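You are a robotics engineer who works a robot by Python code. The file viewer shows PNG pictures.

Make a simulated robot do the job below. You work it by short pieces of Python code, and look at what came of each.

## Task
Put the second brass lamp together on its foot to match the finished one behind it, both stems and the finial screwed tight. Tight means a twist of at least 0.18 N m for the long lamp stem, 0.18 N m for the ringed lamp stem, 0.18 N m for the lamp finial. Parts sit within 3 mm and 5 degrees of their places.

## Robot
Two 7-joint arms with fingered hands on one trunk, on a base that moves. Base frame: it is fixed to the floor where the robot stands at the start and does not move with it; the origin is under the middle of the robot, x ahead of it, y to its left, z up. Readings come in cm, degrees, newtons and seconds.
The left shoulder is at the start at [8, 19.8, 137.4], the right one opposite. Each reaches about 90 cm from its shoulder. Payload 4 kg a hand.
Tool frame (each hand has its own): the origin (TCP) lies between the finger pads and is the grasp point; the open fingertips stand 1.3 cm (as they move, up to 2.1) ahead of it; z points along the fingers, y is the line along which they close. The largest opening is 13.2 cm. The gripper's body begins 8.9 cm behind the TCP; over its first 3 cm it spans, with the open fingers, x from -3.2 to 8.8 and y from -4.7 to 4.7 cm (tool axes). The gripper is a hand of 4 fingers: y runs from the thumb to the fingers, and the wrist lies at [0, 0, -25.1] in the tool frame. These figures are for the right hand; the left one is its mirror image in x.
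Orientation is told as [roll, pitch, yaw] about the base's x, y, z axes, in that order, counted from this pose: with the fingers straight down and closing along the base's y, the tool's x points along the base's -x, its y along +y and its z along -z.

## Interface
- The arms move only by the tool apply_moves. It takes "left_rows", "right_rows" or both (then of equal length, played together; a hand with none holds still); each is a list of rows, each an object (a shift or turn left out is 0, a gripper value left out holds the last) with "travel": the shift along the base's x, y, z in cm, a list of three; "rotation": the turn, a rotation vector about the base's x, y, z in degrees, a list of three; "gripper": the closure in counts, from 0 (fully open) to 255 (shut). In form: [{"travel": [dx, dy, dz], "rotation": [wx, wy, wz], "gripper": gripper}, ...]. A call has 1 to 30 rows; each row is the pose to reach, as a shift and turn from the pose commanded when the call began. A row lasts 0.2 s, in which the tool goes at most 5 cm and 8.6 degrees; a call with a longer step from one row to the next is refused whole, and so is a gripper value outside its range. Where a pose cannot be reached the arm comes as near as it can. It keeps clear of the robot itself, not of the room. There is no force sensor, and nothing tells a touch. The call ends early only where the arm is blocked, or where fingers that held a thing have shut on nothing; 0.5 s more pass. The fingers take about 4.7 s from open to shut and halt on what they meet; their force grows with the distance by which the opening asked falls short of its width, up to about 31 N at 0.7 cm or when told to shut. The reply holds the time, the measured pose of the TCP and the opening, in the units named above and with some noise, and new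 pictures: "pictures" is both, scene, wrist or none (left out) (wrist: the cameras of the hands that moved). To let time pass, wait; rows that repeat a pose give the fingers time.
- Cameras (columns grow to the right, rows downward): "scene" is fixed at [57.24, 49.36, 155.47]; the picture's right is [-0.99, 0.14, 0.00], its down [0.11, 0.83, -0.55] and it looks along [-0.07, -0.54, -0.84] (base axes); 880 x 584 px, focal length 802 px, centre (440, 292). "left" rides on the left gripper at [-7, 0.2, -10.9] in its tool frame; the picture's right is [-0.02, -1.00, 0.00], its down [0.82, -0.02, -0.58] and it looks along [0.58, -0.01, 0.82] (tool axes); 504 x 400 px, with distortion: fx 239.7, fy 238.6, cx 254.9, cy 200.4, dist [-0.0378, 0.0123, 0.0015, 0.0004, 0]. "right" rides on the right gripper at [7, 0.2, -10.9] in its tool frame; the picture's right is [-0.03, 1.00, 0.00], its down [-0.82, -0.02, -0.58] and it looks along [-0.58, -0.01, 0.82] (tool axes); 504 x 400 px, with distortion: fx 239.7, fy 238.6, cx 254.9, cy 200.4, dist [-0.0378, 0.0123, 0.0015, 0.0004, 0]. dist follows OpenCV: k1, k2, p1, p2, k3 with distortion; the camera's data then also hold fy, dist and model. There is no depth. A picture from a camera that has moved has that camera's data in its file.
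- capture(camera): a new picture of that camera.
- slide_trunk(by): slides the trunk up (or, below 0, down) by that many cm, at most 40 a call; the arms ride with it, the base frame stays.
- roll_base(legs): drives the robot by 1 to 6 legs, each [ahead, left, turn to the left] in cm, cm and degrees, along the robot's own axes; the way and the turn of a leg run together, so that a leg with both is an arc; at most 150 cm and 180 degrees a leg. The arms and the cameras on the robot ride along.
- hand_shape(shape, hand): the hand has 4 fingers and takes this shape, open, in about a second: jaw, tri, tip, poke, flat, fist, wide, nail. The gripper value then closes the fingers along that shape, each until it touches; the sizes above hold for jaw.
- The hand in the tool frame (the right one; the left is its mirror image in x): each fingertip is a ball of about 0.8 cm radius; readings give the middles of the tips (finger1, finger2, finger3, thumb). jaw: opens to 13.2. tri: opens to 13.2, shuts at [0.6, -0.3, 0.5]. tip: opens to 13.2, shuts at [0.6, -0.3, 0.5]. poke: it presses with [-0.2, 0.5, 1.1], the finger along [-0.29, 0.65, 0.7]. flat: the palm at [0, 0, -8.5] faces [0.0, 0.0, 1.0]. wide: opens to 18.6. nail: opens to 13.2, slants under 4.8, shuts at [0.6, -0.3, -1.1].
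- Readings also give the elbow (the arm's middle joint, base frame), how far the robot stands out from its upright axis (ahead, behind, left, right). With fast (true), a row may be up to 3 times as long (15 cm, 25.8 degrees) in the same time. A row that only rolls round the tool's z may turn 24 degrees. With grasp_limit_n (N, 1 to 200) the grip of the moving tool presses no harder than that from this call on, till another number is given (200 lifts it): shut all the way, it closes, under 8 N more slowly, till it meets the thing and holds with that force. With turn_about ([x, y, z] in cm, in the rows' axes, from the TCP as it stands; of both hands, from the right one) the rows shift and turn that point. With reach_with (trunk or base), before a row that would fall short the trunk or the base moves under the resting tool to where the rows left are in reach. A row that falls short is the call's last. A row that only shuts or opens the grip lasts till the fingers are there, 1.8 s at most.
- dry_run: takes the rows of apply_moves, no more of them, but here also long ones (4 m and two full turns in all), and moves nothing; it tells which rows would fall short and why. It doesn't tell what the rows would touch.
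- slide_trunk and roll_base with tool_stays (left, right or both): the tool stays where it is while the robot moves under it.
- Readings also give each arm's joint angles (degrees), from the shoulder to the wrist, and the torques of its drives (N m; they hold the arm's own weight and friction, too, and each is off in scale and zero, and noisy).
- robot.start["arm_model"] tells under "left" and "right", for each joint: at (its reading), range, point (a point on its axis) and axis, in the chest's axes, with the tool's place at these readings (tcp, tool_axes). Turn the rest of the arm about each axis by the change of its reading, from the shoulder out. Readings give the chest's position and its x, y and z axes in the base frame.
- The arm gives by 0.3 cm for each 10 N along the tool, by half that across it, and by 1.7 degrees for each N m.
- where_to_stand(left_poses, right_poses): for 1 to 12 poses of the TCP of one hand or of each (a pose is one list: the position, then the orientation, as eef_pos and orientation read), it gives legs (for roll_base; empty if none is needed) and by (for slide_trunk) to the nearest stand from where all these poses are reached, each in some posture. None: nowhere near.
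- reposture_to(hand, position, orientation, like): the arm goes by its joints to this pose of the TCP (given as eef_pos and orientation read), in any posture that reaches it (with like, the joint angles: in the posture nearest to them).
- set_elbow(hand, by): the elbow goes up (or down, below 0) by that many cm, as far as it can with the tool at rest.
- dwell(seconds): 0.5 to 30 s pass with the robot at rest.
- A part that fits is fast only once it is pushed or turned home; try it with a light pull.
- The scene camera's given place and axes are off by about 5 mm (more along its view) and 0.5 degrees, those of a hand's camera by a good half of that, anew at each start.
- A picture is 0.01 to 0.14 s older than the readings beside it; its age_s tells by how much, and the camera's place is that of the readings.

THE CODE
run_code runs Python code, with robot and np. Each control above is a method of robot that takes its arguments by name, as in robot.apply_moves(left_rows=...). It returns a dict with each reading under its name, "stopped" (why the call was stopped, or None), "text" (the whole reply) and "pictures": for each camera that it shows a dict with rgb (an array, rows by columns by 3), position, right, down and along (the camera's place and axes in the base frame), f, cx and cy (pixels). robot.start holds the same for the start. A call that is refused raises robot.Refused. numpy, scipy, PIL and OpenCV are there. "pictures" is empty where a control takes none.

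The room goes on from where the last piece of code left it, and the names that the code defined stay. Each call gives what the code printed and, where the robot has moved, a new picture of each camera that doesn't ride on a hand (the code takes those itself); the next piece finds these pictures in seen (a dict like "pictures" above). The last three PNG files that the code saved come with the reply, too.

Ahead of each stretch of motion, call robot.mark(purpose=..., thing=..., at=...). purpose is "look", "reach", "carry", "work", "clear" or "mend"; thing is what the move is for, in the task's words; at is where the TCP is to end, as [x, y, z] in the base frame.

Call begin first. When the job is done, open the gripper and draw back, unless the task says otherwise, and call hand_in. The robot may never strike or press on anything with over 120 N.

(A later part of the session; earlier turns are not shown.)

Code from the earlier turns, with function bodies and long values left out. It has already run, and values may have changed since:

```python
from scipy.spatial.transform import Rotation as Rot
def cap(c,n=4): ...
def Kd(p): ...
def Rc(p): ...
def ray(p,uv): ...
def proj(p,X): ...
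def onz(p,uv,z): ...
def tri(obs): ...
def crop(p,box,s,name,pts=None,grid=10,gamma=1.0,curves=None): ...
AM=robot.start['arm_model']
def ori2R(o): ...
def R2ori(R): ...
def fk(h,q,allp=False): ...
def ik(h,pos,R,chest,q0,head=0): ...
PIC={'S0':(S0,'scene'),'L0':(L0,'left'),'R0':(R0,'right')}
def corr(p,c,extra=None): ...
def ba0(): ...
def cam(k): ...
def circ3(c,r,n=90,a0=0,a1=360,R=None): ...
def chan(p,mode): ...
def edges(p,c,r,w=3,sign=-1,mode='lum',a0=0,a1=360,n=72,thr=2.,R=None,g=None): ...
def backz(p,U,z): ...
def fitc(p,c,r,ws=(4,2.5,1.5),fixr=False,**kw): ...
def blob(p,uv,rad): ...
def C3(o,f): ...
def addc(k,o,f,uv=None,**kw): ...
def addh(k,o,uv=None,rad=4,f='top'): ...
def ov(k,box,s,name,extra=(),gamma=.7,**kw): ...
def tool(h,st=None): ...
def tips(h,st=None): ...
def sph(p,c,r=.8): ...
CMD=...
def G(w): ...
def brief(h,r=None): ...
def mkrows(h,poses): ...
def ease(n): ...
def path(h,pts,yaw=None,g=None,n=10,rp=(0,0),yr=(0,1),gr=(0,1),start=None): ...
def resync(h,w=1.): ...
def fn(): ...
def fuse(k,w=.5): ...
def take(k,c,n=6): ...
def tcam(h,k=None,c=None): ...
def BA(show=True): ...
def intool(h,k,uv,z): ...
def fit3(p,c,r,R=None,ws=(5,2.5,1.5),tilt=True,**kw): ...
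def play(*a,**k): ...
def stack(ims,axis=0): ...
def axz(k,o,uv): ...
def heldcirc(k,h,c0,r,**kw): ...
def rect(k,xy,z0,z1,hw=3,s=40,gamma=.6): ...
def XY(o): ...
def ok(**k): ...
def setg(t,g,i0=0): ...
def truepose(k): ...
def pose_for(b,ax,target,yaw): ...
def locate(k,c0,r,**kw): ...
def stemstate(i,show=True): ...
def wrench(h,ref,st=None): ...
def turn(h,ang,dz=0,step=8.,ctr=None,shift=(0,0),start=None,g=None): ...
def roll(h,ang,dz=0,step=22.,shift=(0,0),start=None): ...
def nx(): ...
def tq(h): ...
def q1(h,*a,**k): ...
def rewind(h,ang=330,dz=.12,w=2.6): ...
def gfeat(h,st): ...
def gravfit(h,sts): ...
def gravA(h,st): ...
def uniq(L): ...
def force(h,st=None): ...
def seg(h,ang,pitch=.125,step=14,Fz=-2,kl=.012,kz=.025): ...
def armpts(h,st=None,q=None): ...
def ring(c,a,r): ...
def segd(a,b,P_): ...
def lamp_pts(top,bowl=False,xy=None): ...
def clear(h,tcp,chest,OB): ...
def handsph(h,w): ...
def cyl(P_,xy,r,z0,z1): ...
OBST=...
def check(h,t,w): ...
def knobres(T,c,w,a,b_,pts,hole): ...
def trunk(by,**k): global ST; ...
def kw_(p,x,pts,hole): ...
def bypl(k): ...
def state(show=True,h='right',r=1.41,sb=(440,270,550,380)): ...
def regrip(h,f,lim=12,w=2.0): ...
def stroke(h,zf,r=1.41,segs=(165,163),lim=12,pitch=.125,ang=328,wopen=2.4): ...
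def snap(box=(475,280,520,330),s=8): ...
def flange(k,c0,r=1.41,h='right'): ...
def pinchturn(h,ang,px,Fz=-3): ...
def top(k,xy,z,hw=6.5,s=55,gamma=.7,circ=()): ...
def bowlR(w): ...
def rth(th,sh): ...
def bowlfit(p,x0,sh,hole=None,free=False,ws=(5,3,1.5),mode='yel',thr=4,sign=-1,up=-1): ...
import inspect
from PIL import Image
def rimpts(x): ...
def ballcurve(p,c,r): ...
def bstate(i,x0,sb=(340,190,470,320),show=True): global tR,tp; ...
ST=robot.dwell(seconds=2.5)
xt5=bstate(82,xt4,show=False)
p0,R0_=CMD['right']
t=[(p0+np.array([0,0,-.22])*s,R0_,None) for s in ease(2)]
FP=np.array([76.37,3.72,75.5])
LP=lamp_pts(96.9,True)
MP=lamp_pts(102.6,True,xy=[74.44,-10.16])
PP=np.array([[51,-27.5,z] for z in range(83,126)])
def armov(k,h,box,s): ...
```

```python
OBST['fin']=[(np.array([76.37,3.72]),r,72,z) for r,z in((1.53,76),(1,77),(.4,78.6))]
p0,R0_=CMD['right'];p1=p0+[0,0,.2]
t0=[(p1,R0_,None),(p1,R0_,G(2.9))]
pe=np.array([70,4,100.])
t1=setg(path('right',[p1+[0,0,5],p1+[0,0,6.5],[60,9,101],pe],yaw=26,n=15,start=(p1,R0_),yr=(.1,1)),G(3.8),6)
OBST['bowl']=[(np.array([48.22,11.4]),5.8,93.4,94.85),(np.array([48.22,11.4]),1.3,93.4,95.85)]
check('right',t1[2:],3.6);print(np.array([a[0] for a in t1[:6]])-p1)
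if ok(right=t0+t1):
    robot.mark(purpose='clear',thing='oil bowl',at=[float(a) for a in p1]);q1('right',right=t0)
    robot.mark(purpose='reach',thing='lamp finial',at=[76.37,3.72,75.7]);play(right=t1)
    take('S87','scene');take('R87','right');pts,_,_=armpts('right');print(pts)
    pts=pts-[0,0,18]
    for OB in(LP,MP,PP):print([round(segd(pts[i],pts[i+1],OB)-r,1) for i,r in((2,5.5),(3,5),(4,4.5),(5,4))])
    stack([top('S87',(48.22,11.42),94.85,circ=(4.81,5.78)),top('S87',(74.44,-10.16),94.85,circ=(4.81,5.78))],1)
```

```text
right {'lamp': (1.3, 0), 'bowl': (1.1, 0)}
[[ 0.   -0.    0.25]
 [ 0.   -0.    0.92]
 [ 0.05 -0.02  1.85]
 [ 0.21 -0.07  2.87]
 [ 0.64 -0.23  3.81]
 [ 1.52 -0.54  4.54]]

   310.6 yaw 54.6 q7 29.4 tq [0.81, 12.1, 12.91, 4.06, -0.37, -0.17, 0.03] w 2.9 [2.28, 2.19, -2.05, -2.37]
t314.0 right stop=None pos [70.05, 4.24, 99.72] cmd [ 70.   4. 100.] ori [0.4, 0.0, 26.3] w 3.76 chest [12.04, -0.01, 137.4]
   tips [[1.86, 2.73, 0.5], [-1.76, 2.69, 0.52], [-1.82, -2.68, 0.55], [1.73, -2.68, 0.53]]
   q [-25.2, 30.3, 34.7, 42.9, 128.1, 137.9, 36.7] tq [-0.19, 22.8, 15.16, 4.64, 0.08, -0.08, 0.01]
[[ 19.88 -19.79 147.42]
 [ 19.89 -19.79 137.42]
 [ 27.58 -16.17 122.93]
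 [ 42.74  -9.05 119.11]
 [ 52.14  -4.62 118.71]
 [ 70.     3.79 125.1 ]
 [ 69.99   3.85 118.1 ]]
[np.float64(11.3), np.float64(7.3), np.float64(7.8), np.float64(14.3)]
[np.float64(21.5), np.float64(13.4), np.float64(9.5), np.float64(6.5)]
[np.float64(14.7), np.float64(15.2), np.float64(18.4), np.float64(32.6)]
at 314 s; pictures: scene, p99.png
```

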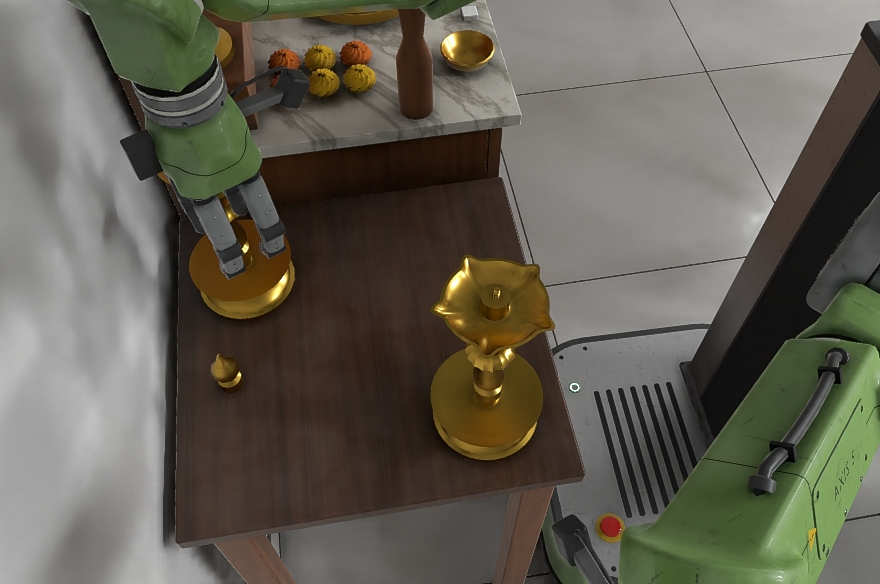

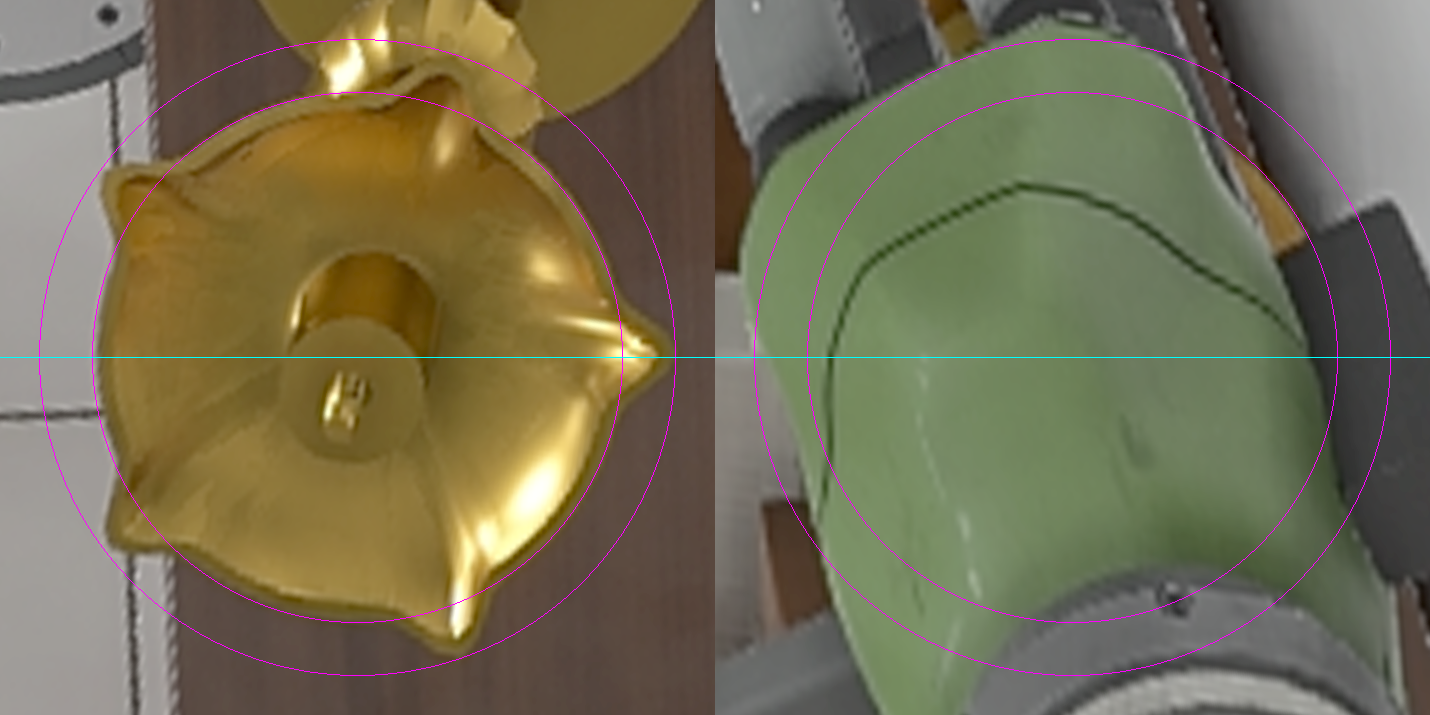

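```python
p0,R0_=CMD['right'];b=check('right',[(p0-[0,0,z],R0_,None) for z in range(0,19)],3.8)
assert min(v[0] for v in b.values())>1.5
trunk(-18);take('S88','scene');take('R88','right')
Image.fromarray((255*(cam('R88')['rgb']/255.)**.7).astype(np.uint8)).resize((1260,1000),Image.LANCZOS).save(fn())
print(proj(cam('R88'),[[76.37,3.72,78.6],[76.37,3.72,75.3],[82,3.7,71.9]]))
```

```text
right {'ref': (2.9, 9), 'fin': (3.7, 18)}
t317.5 left stop=None pos [44.86, 41.99, 73.0] cmd [44.86 41.99 73.  ] ori [-0.1, -0.3, -70.1] w 5.13 chest [12.05, 0.15, 119.74]
   tips [[-1.84, 3.43, 0.65], [1.82, 3.3, 0.53], [1.91, -3.29, 0.5], [-1.86, -3.4, 0.46]]
   q [41.8, -26.3, 53.6, 82.3, 55.1, -141.4, 33.2] tq [-0.09, 6.61, 10.39, 5.66, 0.03, 0.15, -0.13]
t317.5 right stop=None pos [70.07, 4.13, 81.85] cmd [70.07  4.13 81.85] ori [0.4, -0.1, 26.3] w 3.76 chest [12.05, 0.15, 119.74]
   tips [[1.86, 2.73, 0.5], [-1.76, 2.69, 0.52], [-1.82, -2.68, 0.55], [1.73, -2.68, 0.53]]
   q [-25.2, 30.1, 34.5, 43.0, 128.6, 137.1, 37.3] tq [0.39, 23.38, 14.88, 4.72, 0.16, -0.07, 0.07]
[[212.23 227.61]
 [217.29 203.2 ]
 [203.79 221.8 ]]
at 317 s; pictures: scene, p100.png
```

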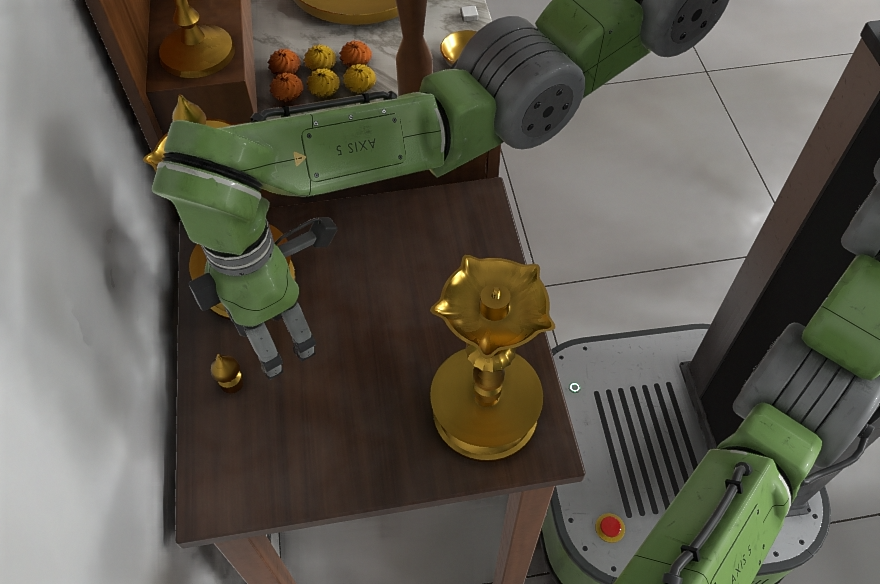

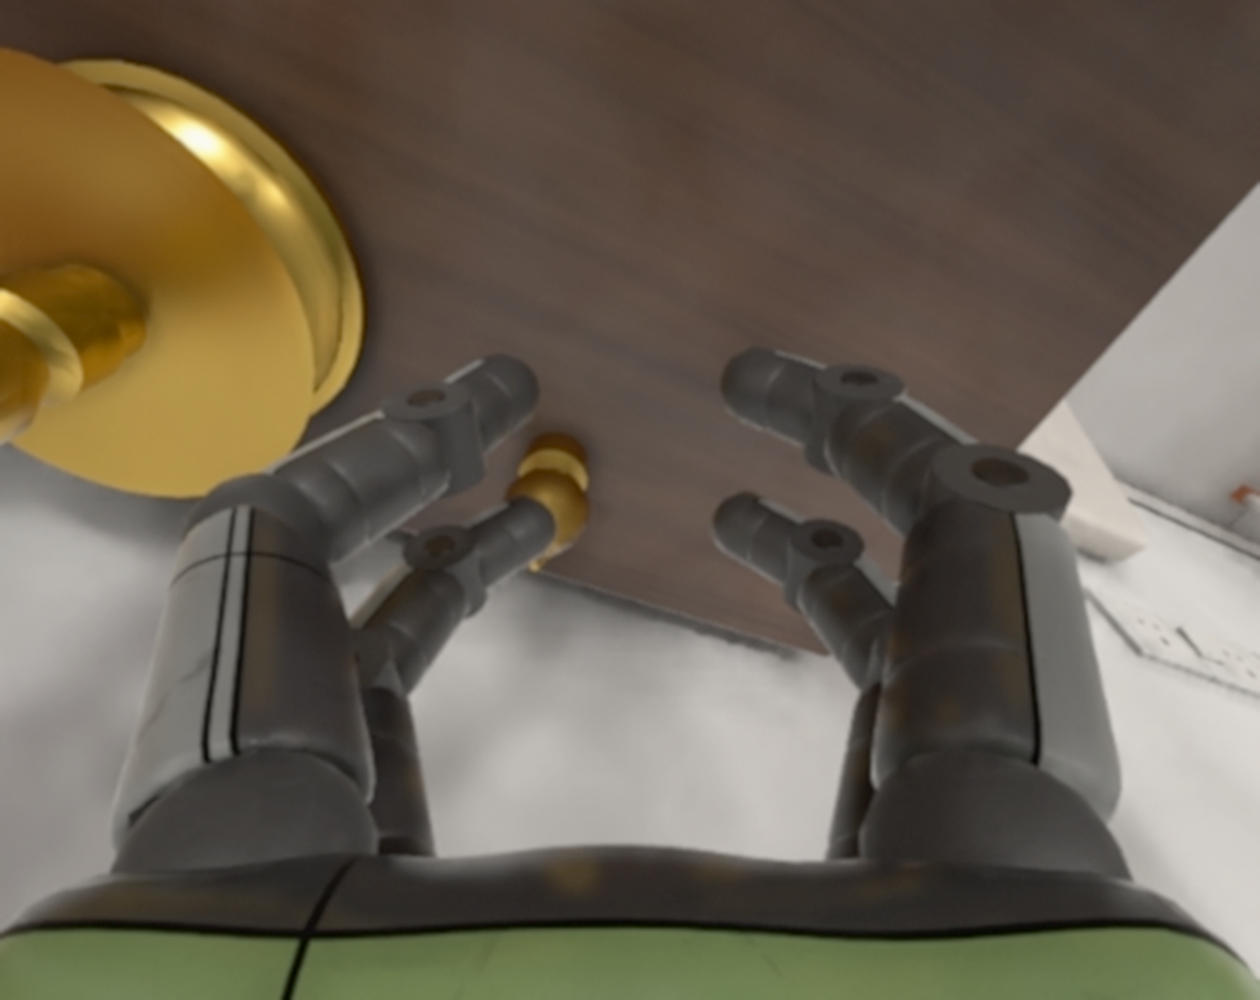

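```python
print(onz(cam('R88'),(219.3,203.2),75.3),onz(cam('R88'),(280,248.5),71.9))
p0,R0_=CMD['right'];pe=np.array([76.27,3.75,78.2])
t=path('right',[p0+[3.5,0,-.5],pe+[0,0,3],pe],yaw=26,n=9);check('right',t,3.8)
if ok(right=t):
    play(right=t);take('S89','scene');take('R89','right');tp,tR=truepose('R89');print(tp,R2ori(tR),force('right'))
    stack([ov('R89',(190,80,320,230),6,None,grid=10),ov('S89',(150,270,300,420),6,None,grid=0)],1)
```

```text
[76.29  3.88 75.3 ] [82.19 13.7  71.9 ]
right {'ref': (3.5, 8), 'fin': (1.5, 3), 'wall': (0.8, 7)}
t319.5 right stop=None pos [76.28, 3.81, 78.06] cmd [76.27  3.75 78.2 ] ori [0.4, 0.0, 26.3] w 3.76 chest [12.09, 0.16, 119.74]
   tips [[1.86, 2.73, 0.5], [-1.76, 2.69, 0.52], [-1.82, -2.68, 0.55], [1.73, -2.68, 0.53]]
   q [-22.4, 54.7, 8.3, 29.6, 143.4, 112.9, 49.1] tq [0.52, 26.82, 15.45, 4.88, 0.05, 0.02, 0.01]
[76.26  3.77 77.98] [ 0.39  0.02 26.36] [ 0.04 -0.05  0.3   0.01]
at 320 s; pictures: scene, p101.png
```

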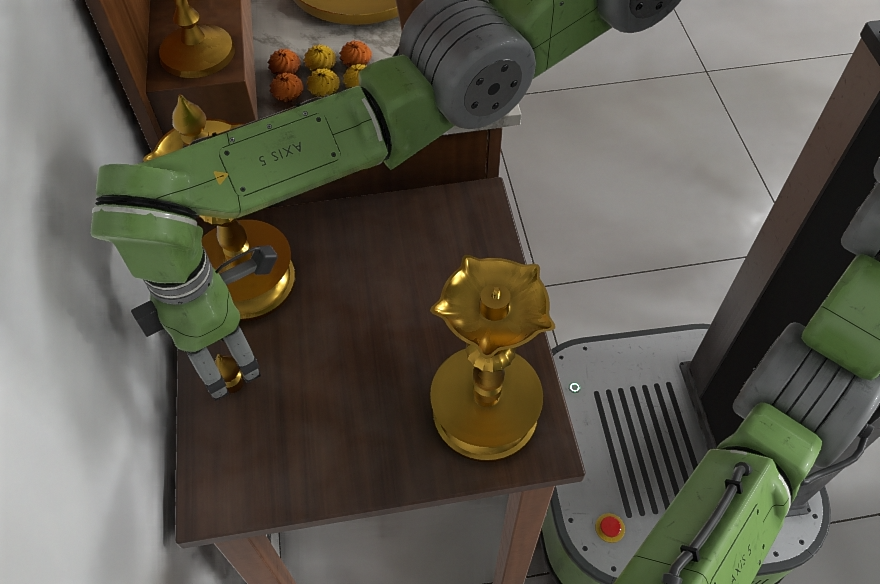

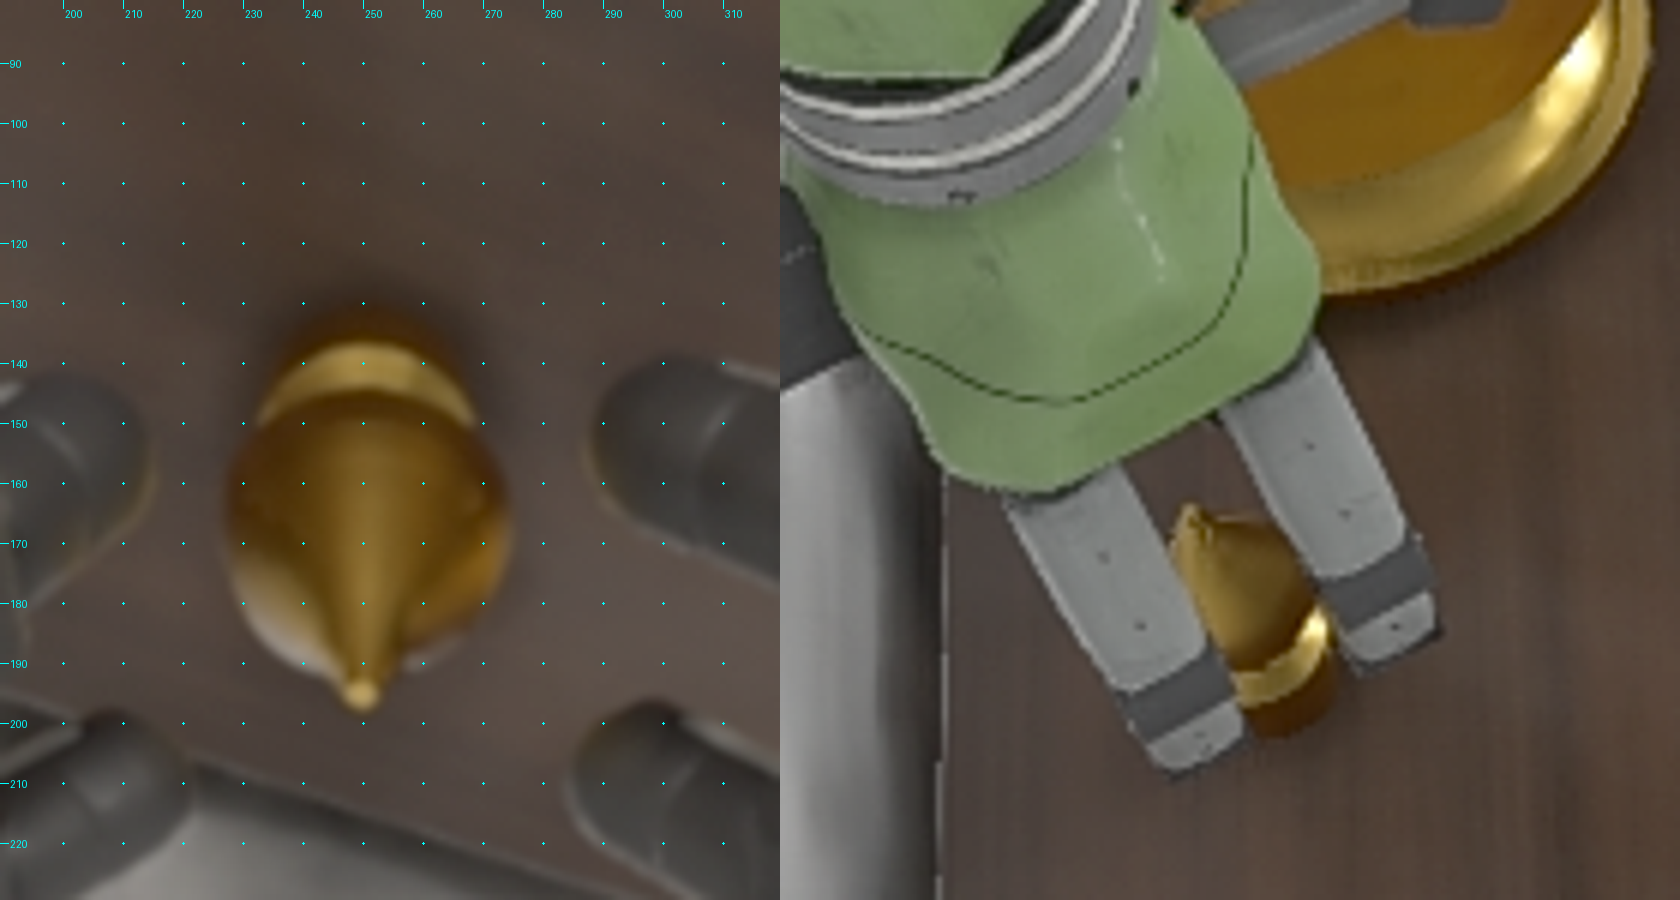

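```python
T_,e=tri([(cam('R89'),(249.7,195.2)),(cam('S89'),(217.8,355.2))]);print(T_,e,tR.T@(T_-tp))
print('bottom front',onz(cam('R89'),(250.3,130.3),71.9),tR.T@(onz(cam('R89'),(250.3,130.3),71.9)-tp))
PROF=np.array([(0,1.33),(1.35,1.33),(1.55,.85),(2.2,.8),(2.6,1.2),(3.0,1.45),(3.4,1.53),(3.8,1.48),(4.3,1.28),(5,.87),(5.8,.45),(6.7,.17)])
def fincurves(b,ax=(0,0,1),pr=None):
    ax=np.array(ax,float);e=np.cross(ax,[0,1,0]);e/=np.linalg.norm(e);R=np.c_[e,np.cross(ax,e),ax]
    return [circ3(np.array(b)+ax*h,r,R=R) for h,r in (PROF if pr is None else pr)]
ex=fincurves([T_[0],T_[1],71.9])
L=[]
for k in PIC:
    if k[0]=='S':continue
    p=cam(k);d=np.r_[T_[:2],75]-p['position'];u=proj(p,np.r_[T_[:2],75])[0]
    if d@p['along']>0 and 10<u[0]<490 and 10<u[1]<330: L.append((round(np.degrees(np.arcsin(-d[2]/np.linalg.norm(d)))),round(np.linalg.norm(d)),k,u.round()))
print(sorted(L,key=lambda t:t[0]+t[1])[:25])
stack([ov('R89',(220,122,280,202),10,None,grid=0,extra=ex,gamma=.5),ov('R88',(190,160,250,240),10,None,grid=0,extra=ex,gamma=.5),ov('S88',(205,348,250,398),16,None,grid=0,extra=ex,gamma=.5)],1)
```

```text
[76.35  3.74 78.4 ] [0.02, 0.02] [-0.07 -0.06 -0.42]
bottom front [75.12  3.16 71.9 ] [ 1.3  -0.08  6.08]
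[(15, 34, 'R76', array([167., 281.])), (14, 36, 'R77', array([149., 271.])), (19, 33, 'R81', array([121., 324.])), (19, 33, 'R82', array([121., 324.])), (25, 31, 'R74', array([152., 326.])), (25, 31, 'R75', array([152., 326.])), (25, 32, 'R70', array([187., 330.])), (51, 12, 'L51', array([ 86., 136.])), (51, 12, 'L52', array([ 86., 134.])), (26, 40, 'R28', array([207., 323.])), (52, 20, 'L3', array([46., 69.])), (54, 22, 'R88', array([218., 201.])), (34, 45, 'R2', array([341., 279.])), (34, 45, 'R7', array([341., 279.])), (34, 45, 'R8', array([341., 279.])), (34, 45, 'R9', array([341., 279.])), (34, 45, 'R10', array([340., 280.])), (34, 45, 'R17', array([340., 280.])), (34, 45, 'R21', array([340., 279.])), (63, 16, 'R89', array([250., 166.])), (38, 44, 'R159', array([196., 267.])), (41, 42, 'R156', array([ 48., 177.])), (41, 42, 'R157', array([ 49., 177.])), (39, 44, 'R158', array([165., 257.])), (41, 43, 'R149', array([445., 186.]))]
at 320 s; pictures: p102.png
```

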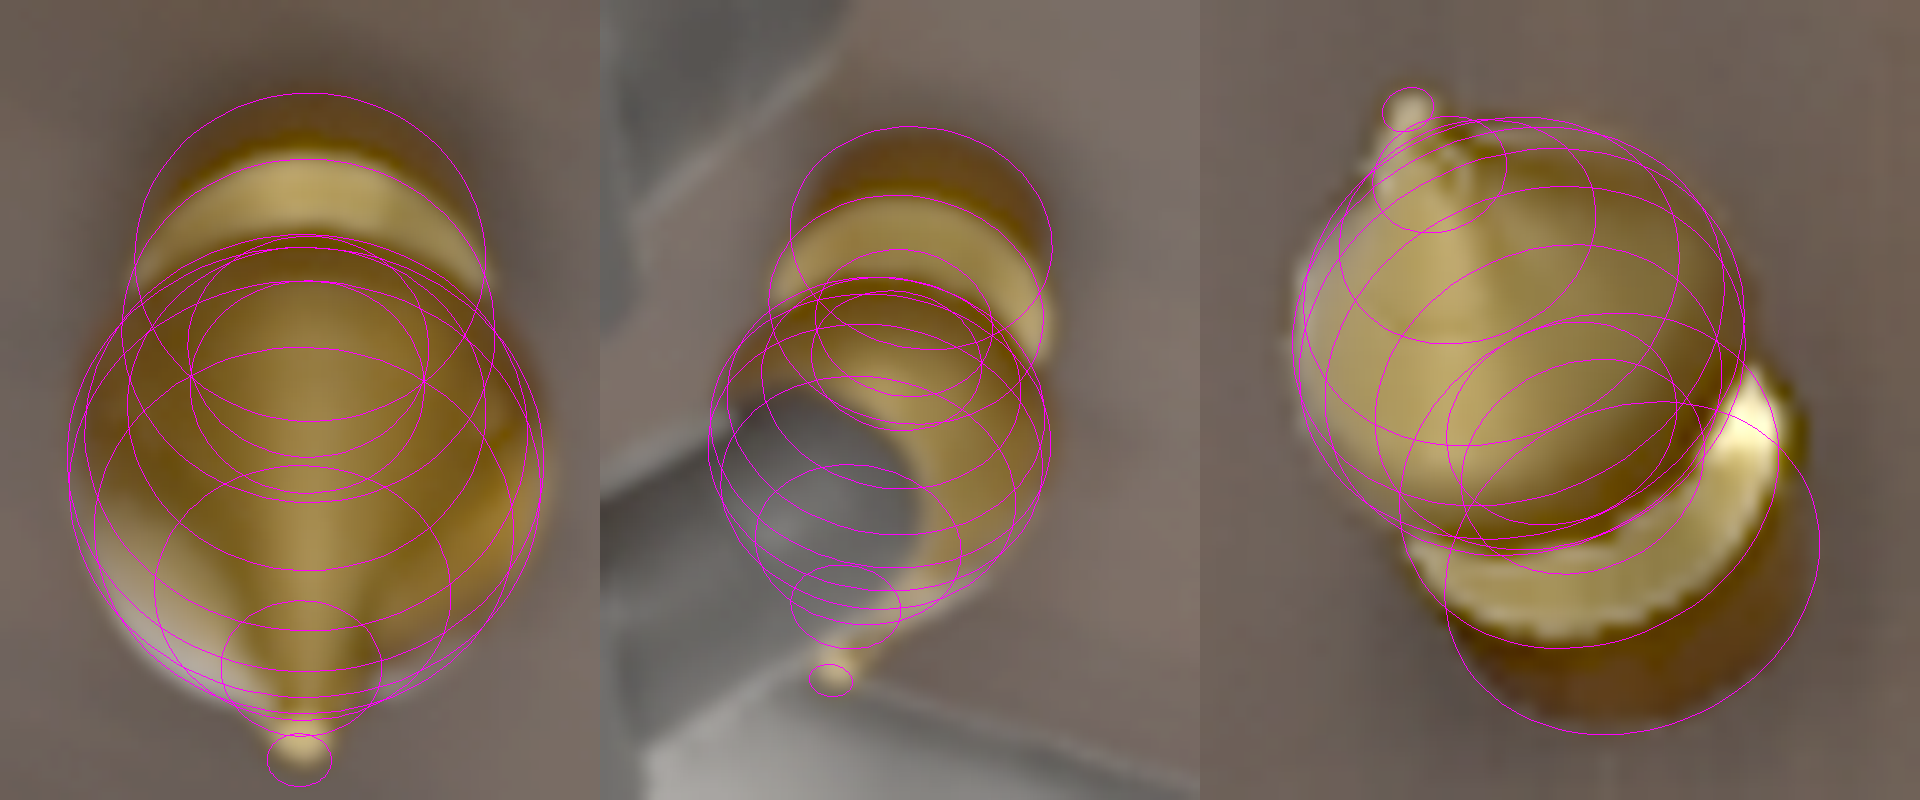

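```python
ims=[]
for k in('R77','R81','R75','R70','R28'):
    ims.append(rect(k,(76.3,3.72),71,80,2.5,60,gamma=.5))
stack(ims,1)
p0,R0_=CMD['right'];dz=tp[2]-(75.22+.5);pe=p0+R0_@[-.07,-.17,dz]
t=path('right',[pe+[0,0,1],pe],g=G(3.0),n=5);q1('right',right=t)
take('S90','scene');take('R90','right');tp,tR=truepose('R90');print(tp,R2ori(tR),force('right'))
bt=np.array([.07,.11,tp[2]-71.9]);p=tcam('right','R90')
crop(p,(200,130,305,235),9,fn(),curves=[proj(p,c) for c in fincurves(bt,(0,0,-1),[(0,1.33),(1.35,1.33),(3.4,1.53),(6.5,.17)])],gamma=.5)
```

```text
321.6 yaw 26.3 q7 51.7 tq [0.5, 27.21, 14.9, 4.56, -0.02, 0.04, -0.04] w 3.11 [2.3, 2.33, -2.32, -2.31]
[76.39  3.56 75.74] [ 0.4  -0.17 26.31] [-0.28 -0.43  0.32 -0.04]
at 322 s; pictures: scene, p103.png, p104.png
```

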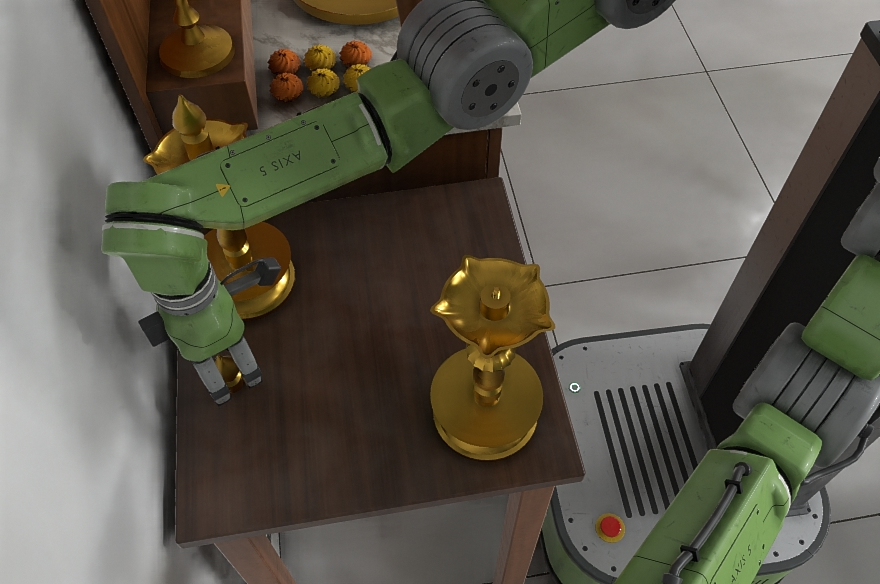

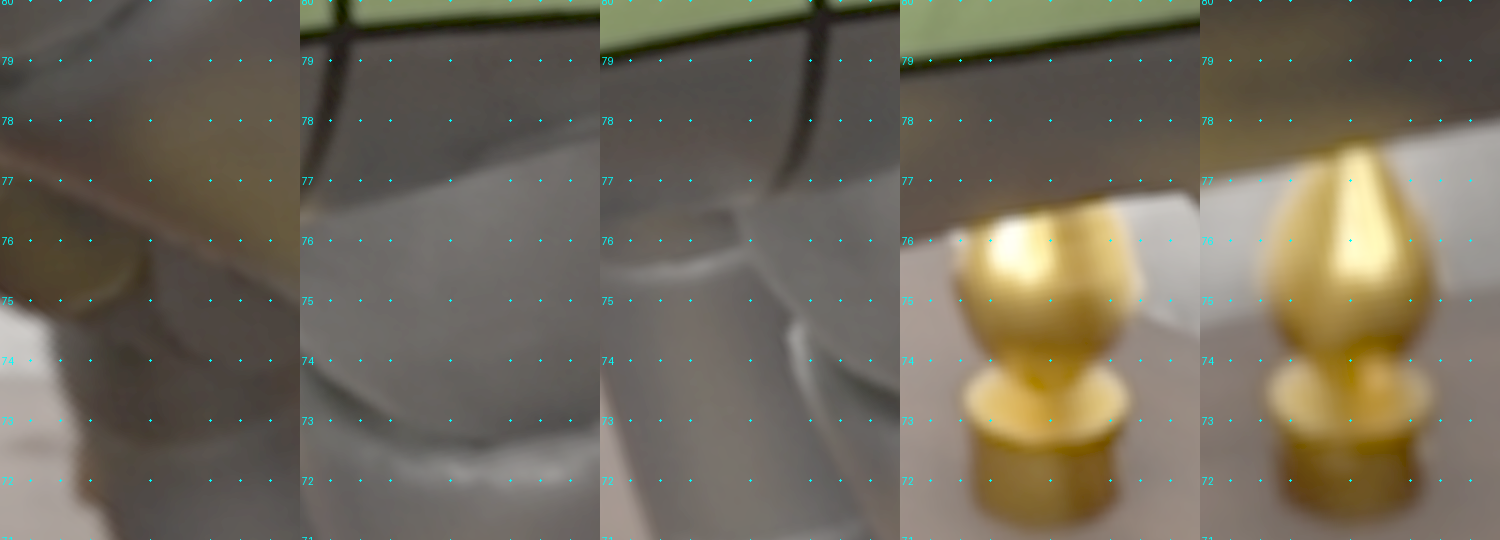

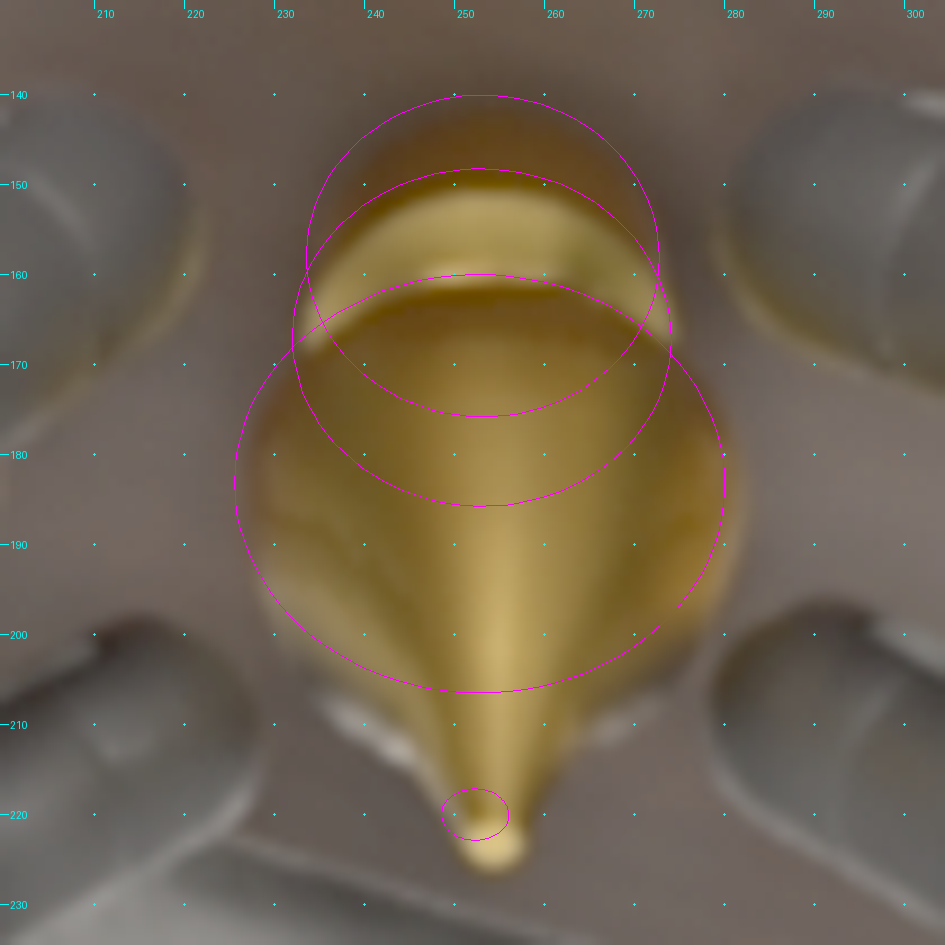

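```python
p0,R0_=CMD['right'];p1=p0+R0_@[-.11,.07,-.05]
q1('right',right=[(p1,R0_,None),(p1,R0_,255)],grasp_limit_n=8)
take('S91','scene');take('R91','right');tp,tR=truepose('R91');print(tp,R2ori(tR),force('right'),ST['right_fingertips'])
bt=np.array([.07,.11,tp[2]-71.9]);p=tcam('right','R91');FP4=[(0,1.25),(1.4,1.36),(3.5,1.53),(6.5,.17)]
stack([crop(p,(200,130,305,235),8,None,curves=[proj(p,c) for c in fincurves(bt,(0,0,-1),FP4)],gamma=.5),ov('S91',(195,340,265,410),12,None,grid=0,extra=fincurves([76.35,3.74,71.9],pr=FP4),gamma=.5)],1)
```

```text
324.1 yaw 26.3 q7 52.1 tq [0.44, 28.99, 16.38, 5.0, 0.09, 0.05, -0.02] w 0.57 [0.83, 0.62, -0.82, -0.76]
[76.39  3.72 75.75] [ 0.4  -0.11 26.26] [-0.24 -0.06  2.66 -0.02] [[1.74, 0.83, 0.44], [-1.75, 0.62, 0.46], [-1.72, -0.82, 0.45], [1.84, -0.76, 0.42]]
at 324 s; pictures: scene, p105.png
```

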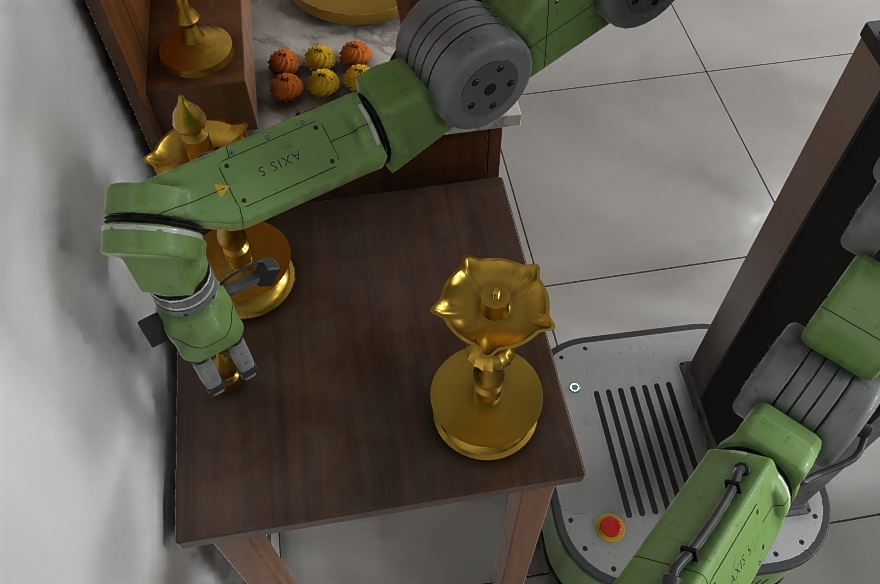

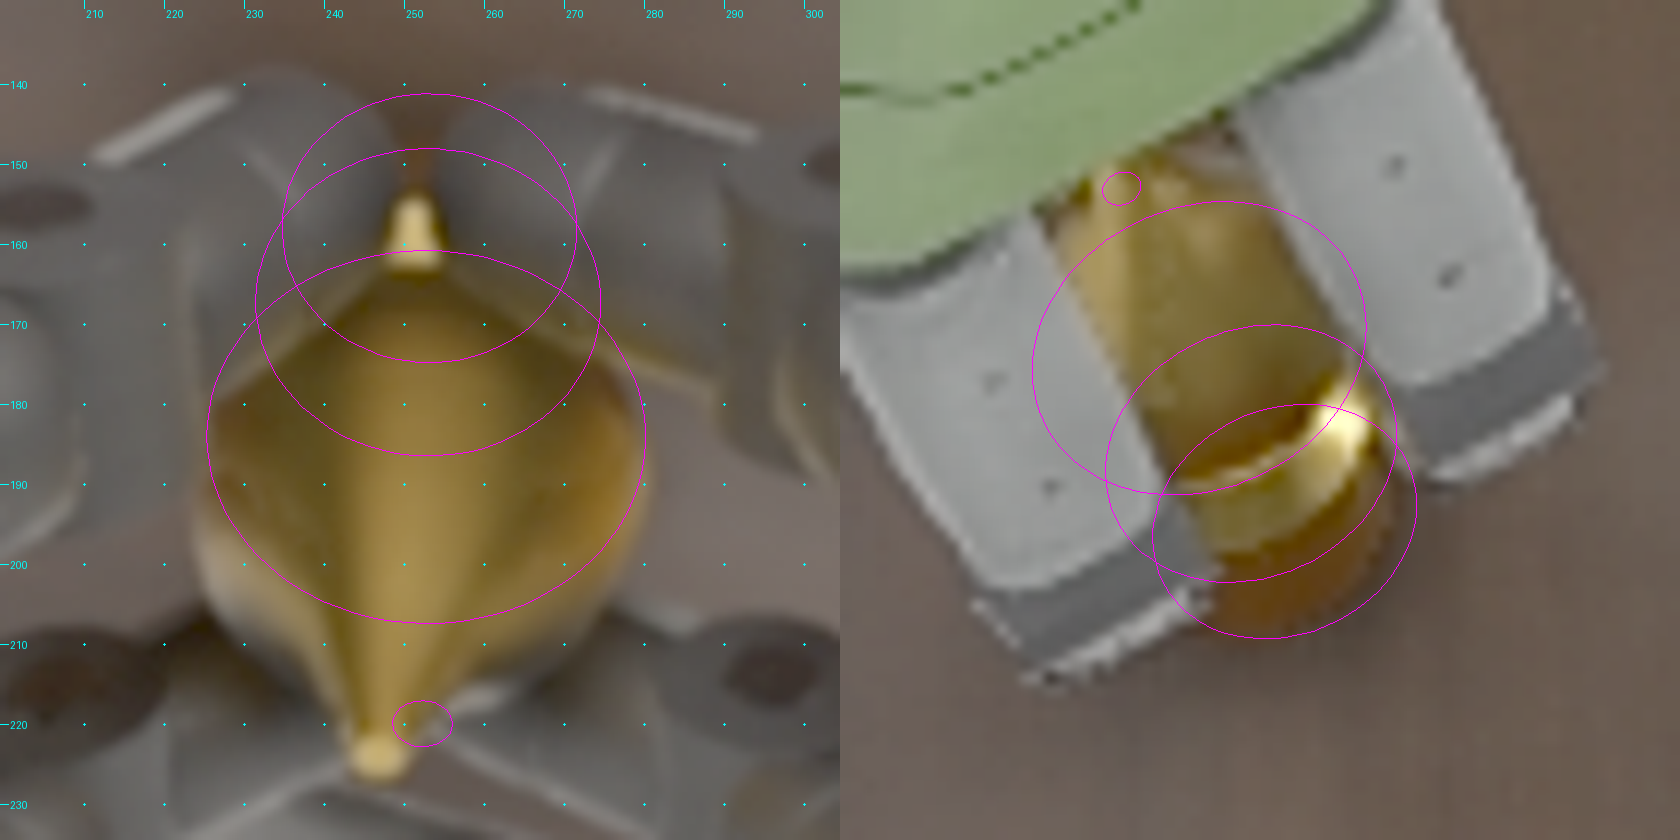

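```python
OBST.pop('fin');p0,R0_=CMD['right'];pe=np.array([69,4.3,83.5])
t=path('right',[p0+[0,0,2.5],pe+[2,0,-1],pe],n=9);check('right',t,.6);check('right',[(pe+[0,0,z],R0_,None) for z in range(19)],.6)
if ok(right=t):
    robot.mark(purpose='carry',thing='lamp finial',at=[48.22,11.4,100.]);play(right=t)
    take('R92','right');take('S92','scene');tp,tR=truepose('R92');p=tcam('right','R92');bt=np.array([.07,.2,3.45]);at=np.array([0,-.05,-1])
    stack([crop(p,(200,130,305,235),8,None,curves=[proj(p,c) for c in fincurves(bt,at,FP4)],gamma=.5),ov('S92',(255,305,325,375),12,None,grid=0,extra=fincurves(tp+tR@bt,tR@at,pr=FP4),gamma=.5)],1)
    pts,_,_=armpts('right')
    for OB in(LP,MP,PP):print([round(float(segd(pts[i],pts[i+1],OB)-r),1) for i,r in((2,5.5),(3,5),(4,4.5),(5,4))])
    if ST['stopped'] is None and ST['right_gripper_width']>0: trunk(18);take('R93','right');take('S93','scene')
```

```text
right {'ref': (3.7, 0), 'wall': (0.6, 0)}
right {}
t327.0 right stop=None pos [68.97, 4.4, 83.41] cmd [69.   4.3 83.5] ori [0.4, -0.1, 26.3] w 0.38 chest [12.06, 0.14, 119.74]
   tips [[1.8, 0.66, 0.4], [-1.75, 0.62, 0.46], [-1.73, -0.67, 0.38], [1.91, -0.69, 0.38]]
   q [-25.8, 27.4, 38.4, 44.8, 124.2, 143.1, 33.4] tq [0.34, 23.82, 16.02, 5.35, 0.15, -0.04, 0.04]
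[11.5, 7.4, 7.8, 13.7]
[22.2, 14.4, 10.9, 7.9]
[15.1, 15.6, 18.6, 32.2]
t329.7 left stop=None pos [44.93, 42.01, 90.83] cmd [44.93 42.01 90.83] ori [-0.1, -0.3, -70.1] w 5.13 chest [12.09, 0.24, 137.74]
   tips [[-1.84, 3.43, 0.65], [1.82, 3.3, 0.53], [1.91, -3.29, 0.5], [-1.86, -3.4, 0.46]]
   q [41.8, -26.8, 54.8, 81.5, 54.9, -141.1, 33.0] tq [-0.2, 5.83, 10.79, 5.93, 0.16, 0.04, -0.08]
t329.7 right stop=None pos [69.11, 4.2, 101.29] cmd [ 69.11   4.2  101.29] ori [0.4, -0.1, 26.3] w 0.38 chest [12.09, 0.24, 137.74]
   tips [[1.8, 0.66, 0.4], [-1.75, 0.62, 0.46], [-1.73, -0.67, 0.38], [1.91, -0.69, 0.38]]
   q [-25.8, 27.2, 39.7, 43.4, 124.7, 142.3, 34.0] tq [0.48, 23.62, 16.51, 4.99, -0.06, 0.07, -0.04]
at 330 s; pictures: scene, p106.png
```

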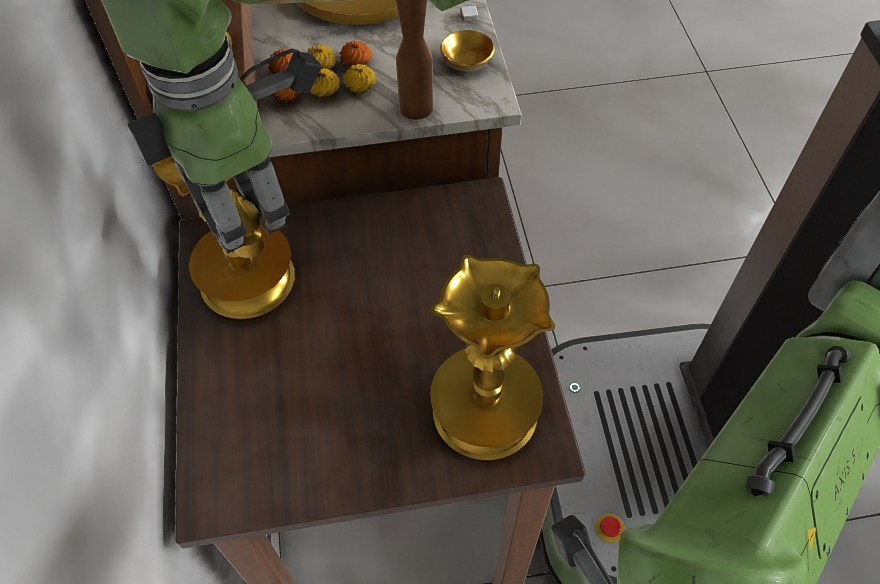

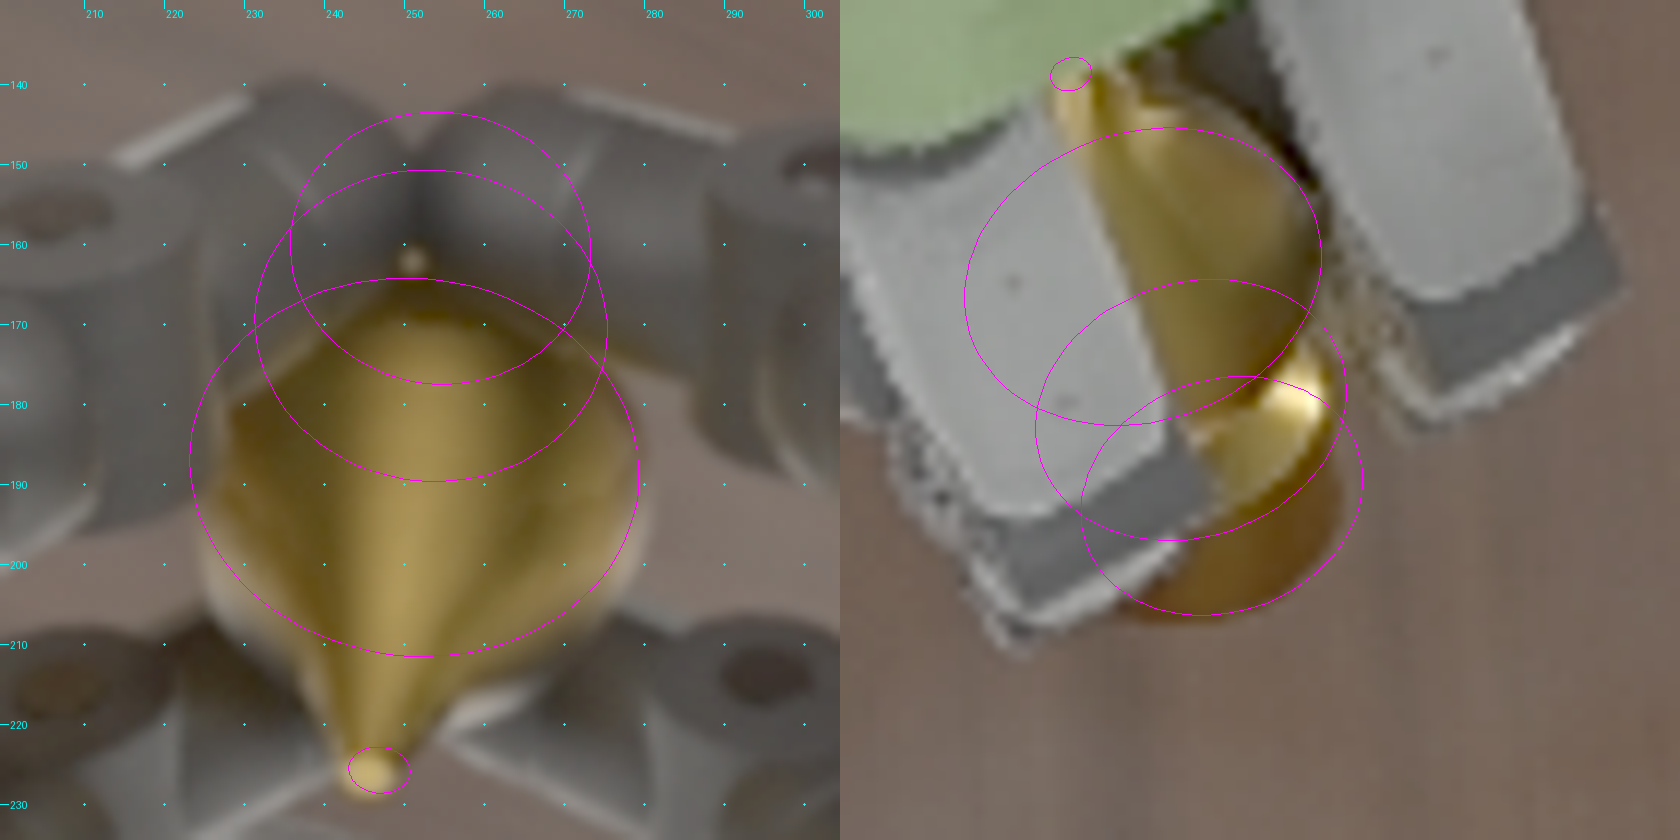

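```python
bt=np.array([0,.2,3.35]);at=np.array([0,-.065,-1]);p0,R0_=CMD['right']
pe,Re=pose_for(bt-[0,.08,0],-at,[48.2,11.3,97.75],166.7);o=R2ori(Re);print(pe,o)
t=path('right',[(p0+pe)/2+[0,0,1.2],pe],yaw=o[2],rp=o[:2],n=27);check('right',t,.5)
print(max(np.degrees(Rot.from_matrix(a[1]@b[1].T).magnitude()) for a,b in zip(t,t[1:])))
def fstate(i,bt,at,sb=(461,250,531,320),tk=True):
    global tp,tR
    if tk: take(f'R{i}','right');take(f'S{i}','scene')
    tp,tR=truepose(f'R{i}');p=tcam('right',f'R{i}');print(tp,R2ori(tR),'F',force('right'),ST['right_fingertips'])
    ex=fincurves(tp+tR@bt,tR@at,pr=FP4)+[np.array([[48.22,11.44,95.85],[48.22,11.44,105]])]
    stack([crop(p,(200,130,305,235),8,None,curves=[proj(p,c) for c in fincurves(bt,at,FP4)],gamma=.5),ov(f'S{i}',sb,12,None,grid=5,extra=ex,gamma=.5)],1)
if ok(right=t):
    play(right=t);fstate(94,bt,at)
```

```text
[ 48.18  11.21 101.1 ] [ -3.72   0.   166.7 ]
right {'lamp': (3.0, 21)}
7.815813315014493
t335.6 right stop=None pos [48.03, 11.15, 101.22] cmd [ 48.18  11.21 101.1 ] ori [-3.1, -0.4, 166.6] w 0.38 chest [12.2, 0.19, 137.45]
   tips [[1.8, 0.66, 0.4], [-1.75, 0.62, 0.46], [-1.73, -0.67, 0.38], [1.91, -0.69, 0.38]]
   q [-46.6, -20.5, 86.8, 45.7, 127.4, 140.7, -83.8] tq [-0.12, 13.93, 16.54, 5.48, 0.17, -0.07, -0.02]
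[ 47.96  11.26 101.09] [ -3.08  -0.41 166.63] F [ 0.45  1.14  1.86 -0.02] [[1.8, 0.66, 0.4], [-1.75, 0.62, 0.46], [-1.73, -0.67, 0.38], [1.91, -0.69, 0.38]]
at 336 s; pictures: scene, p107.png
```

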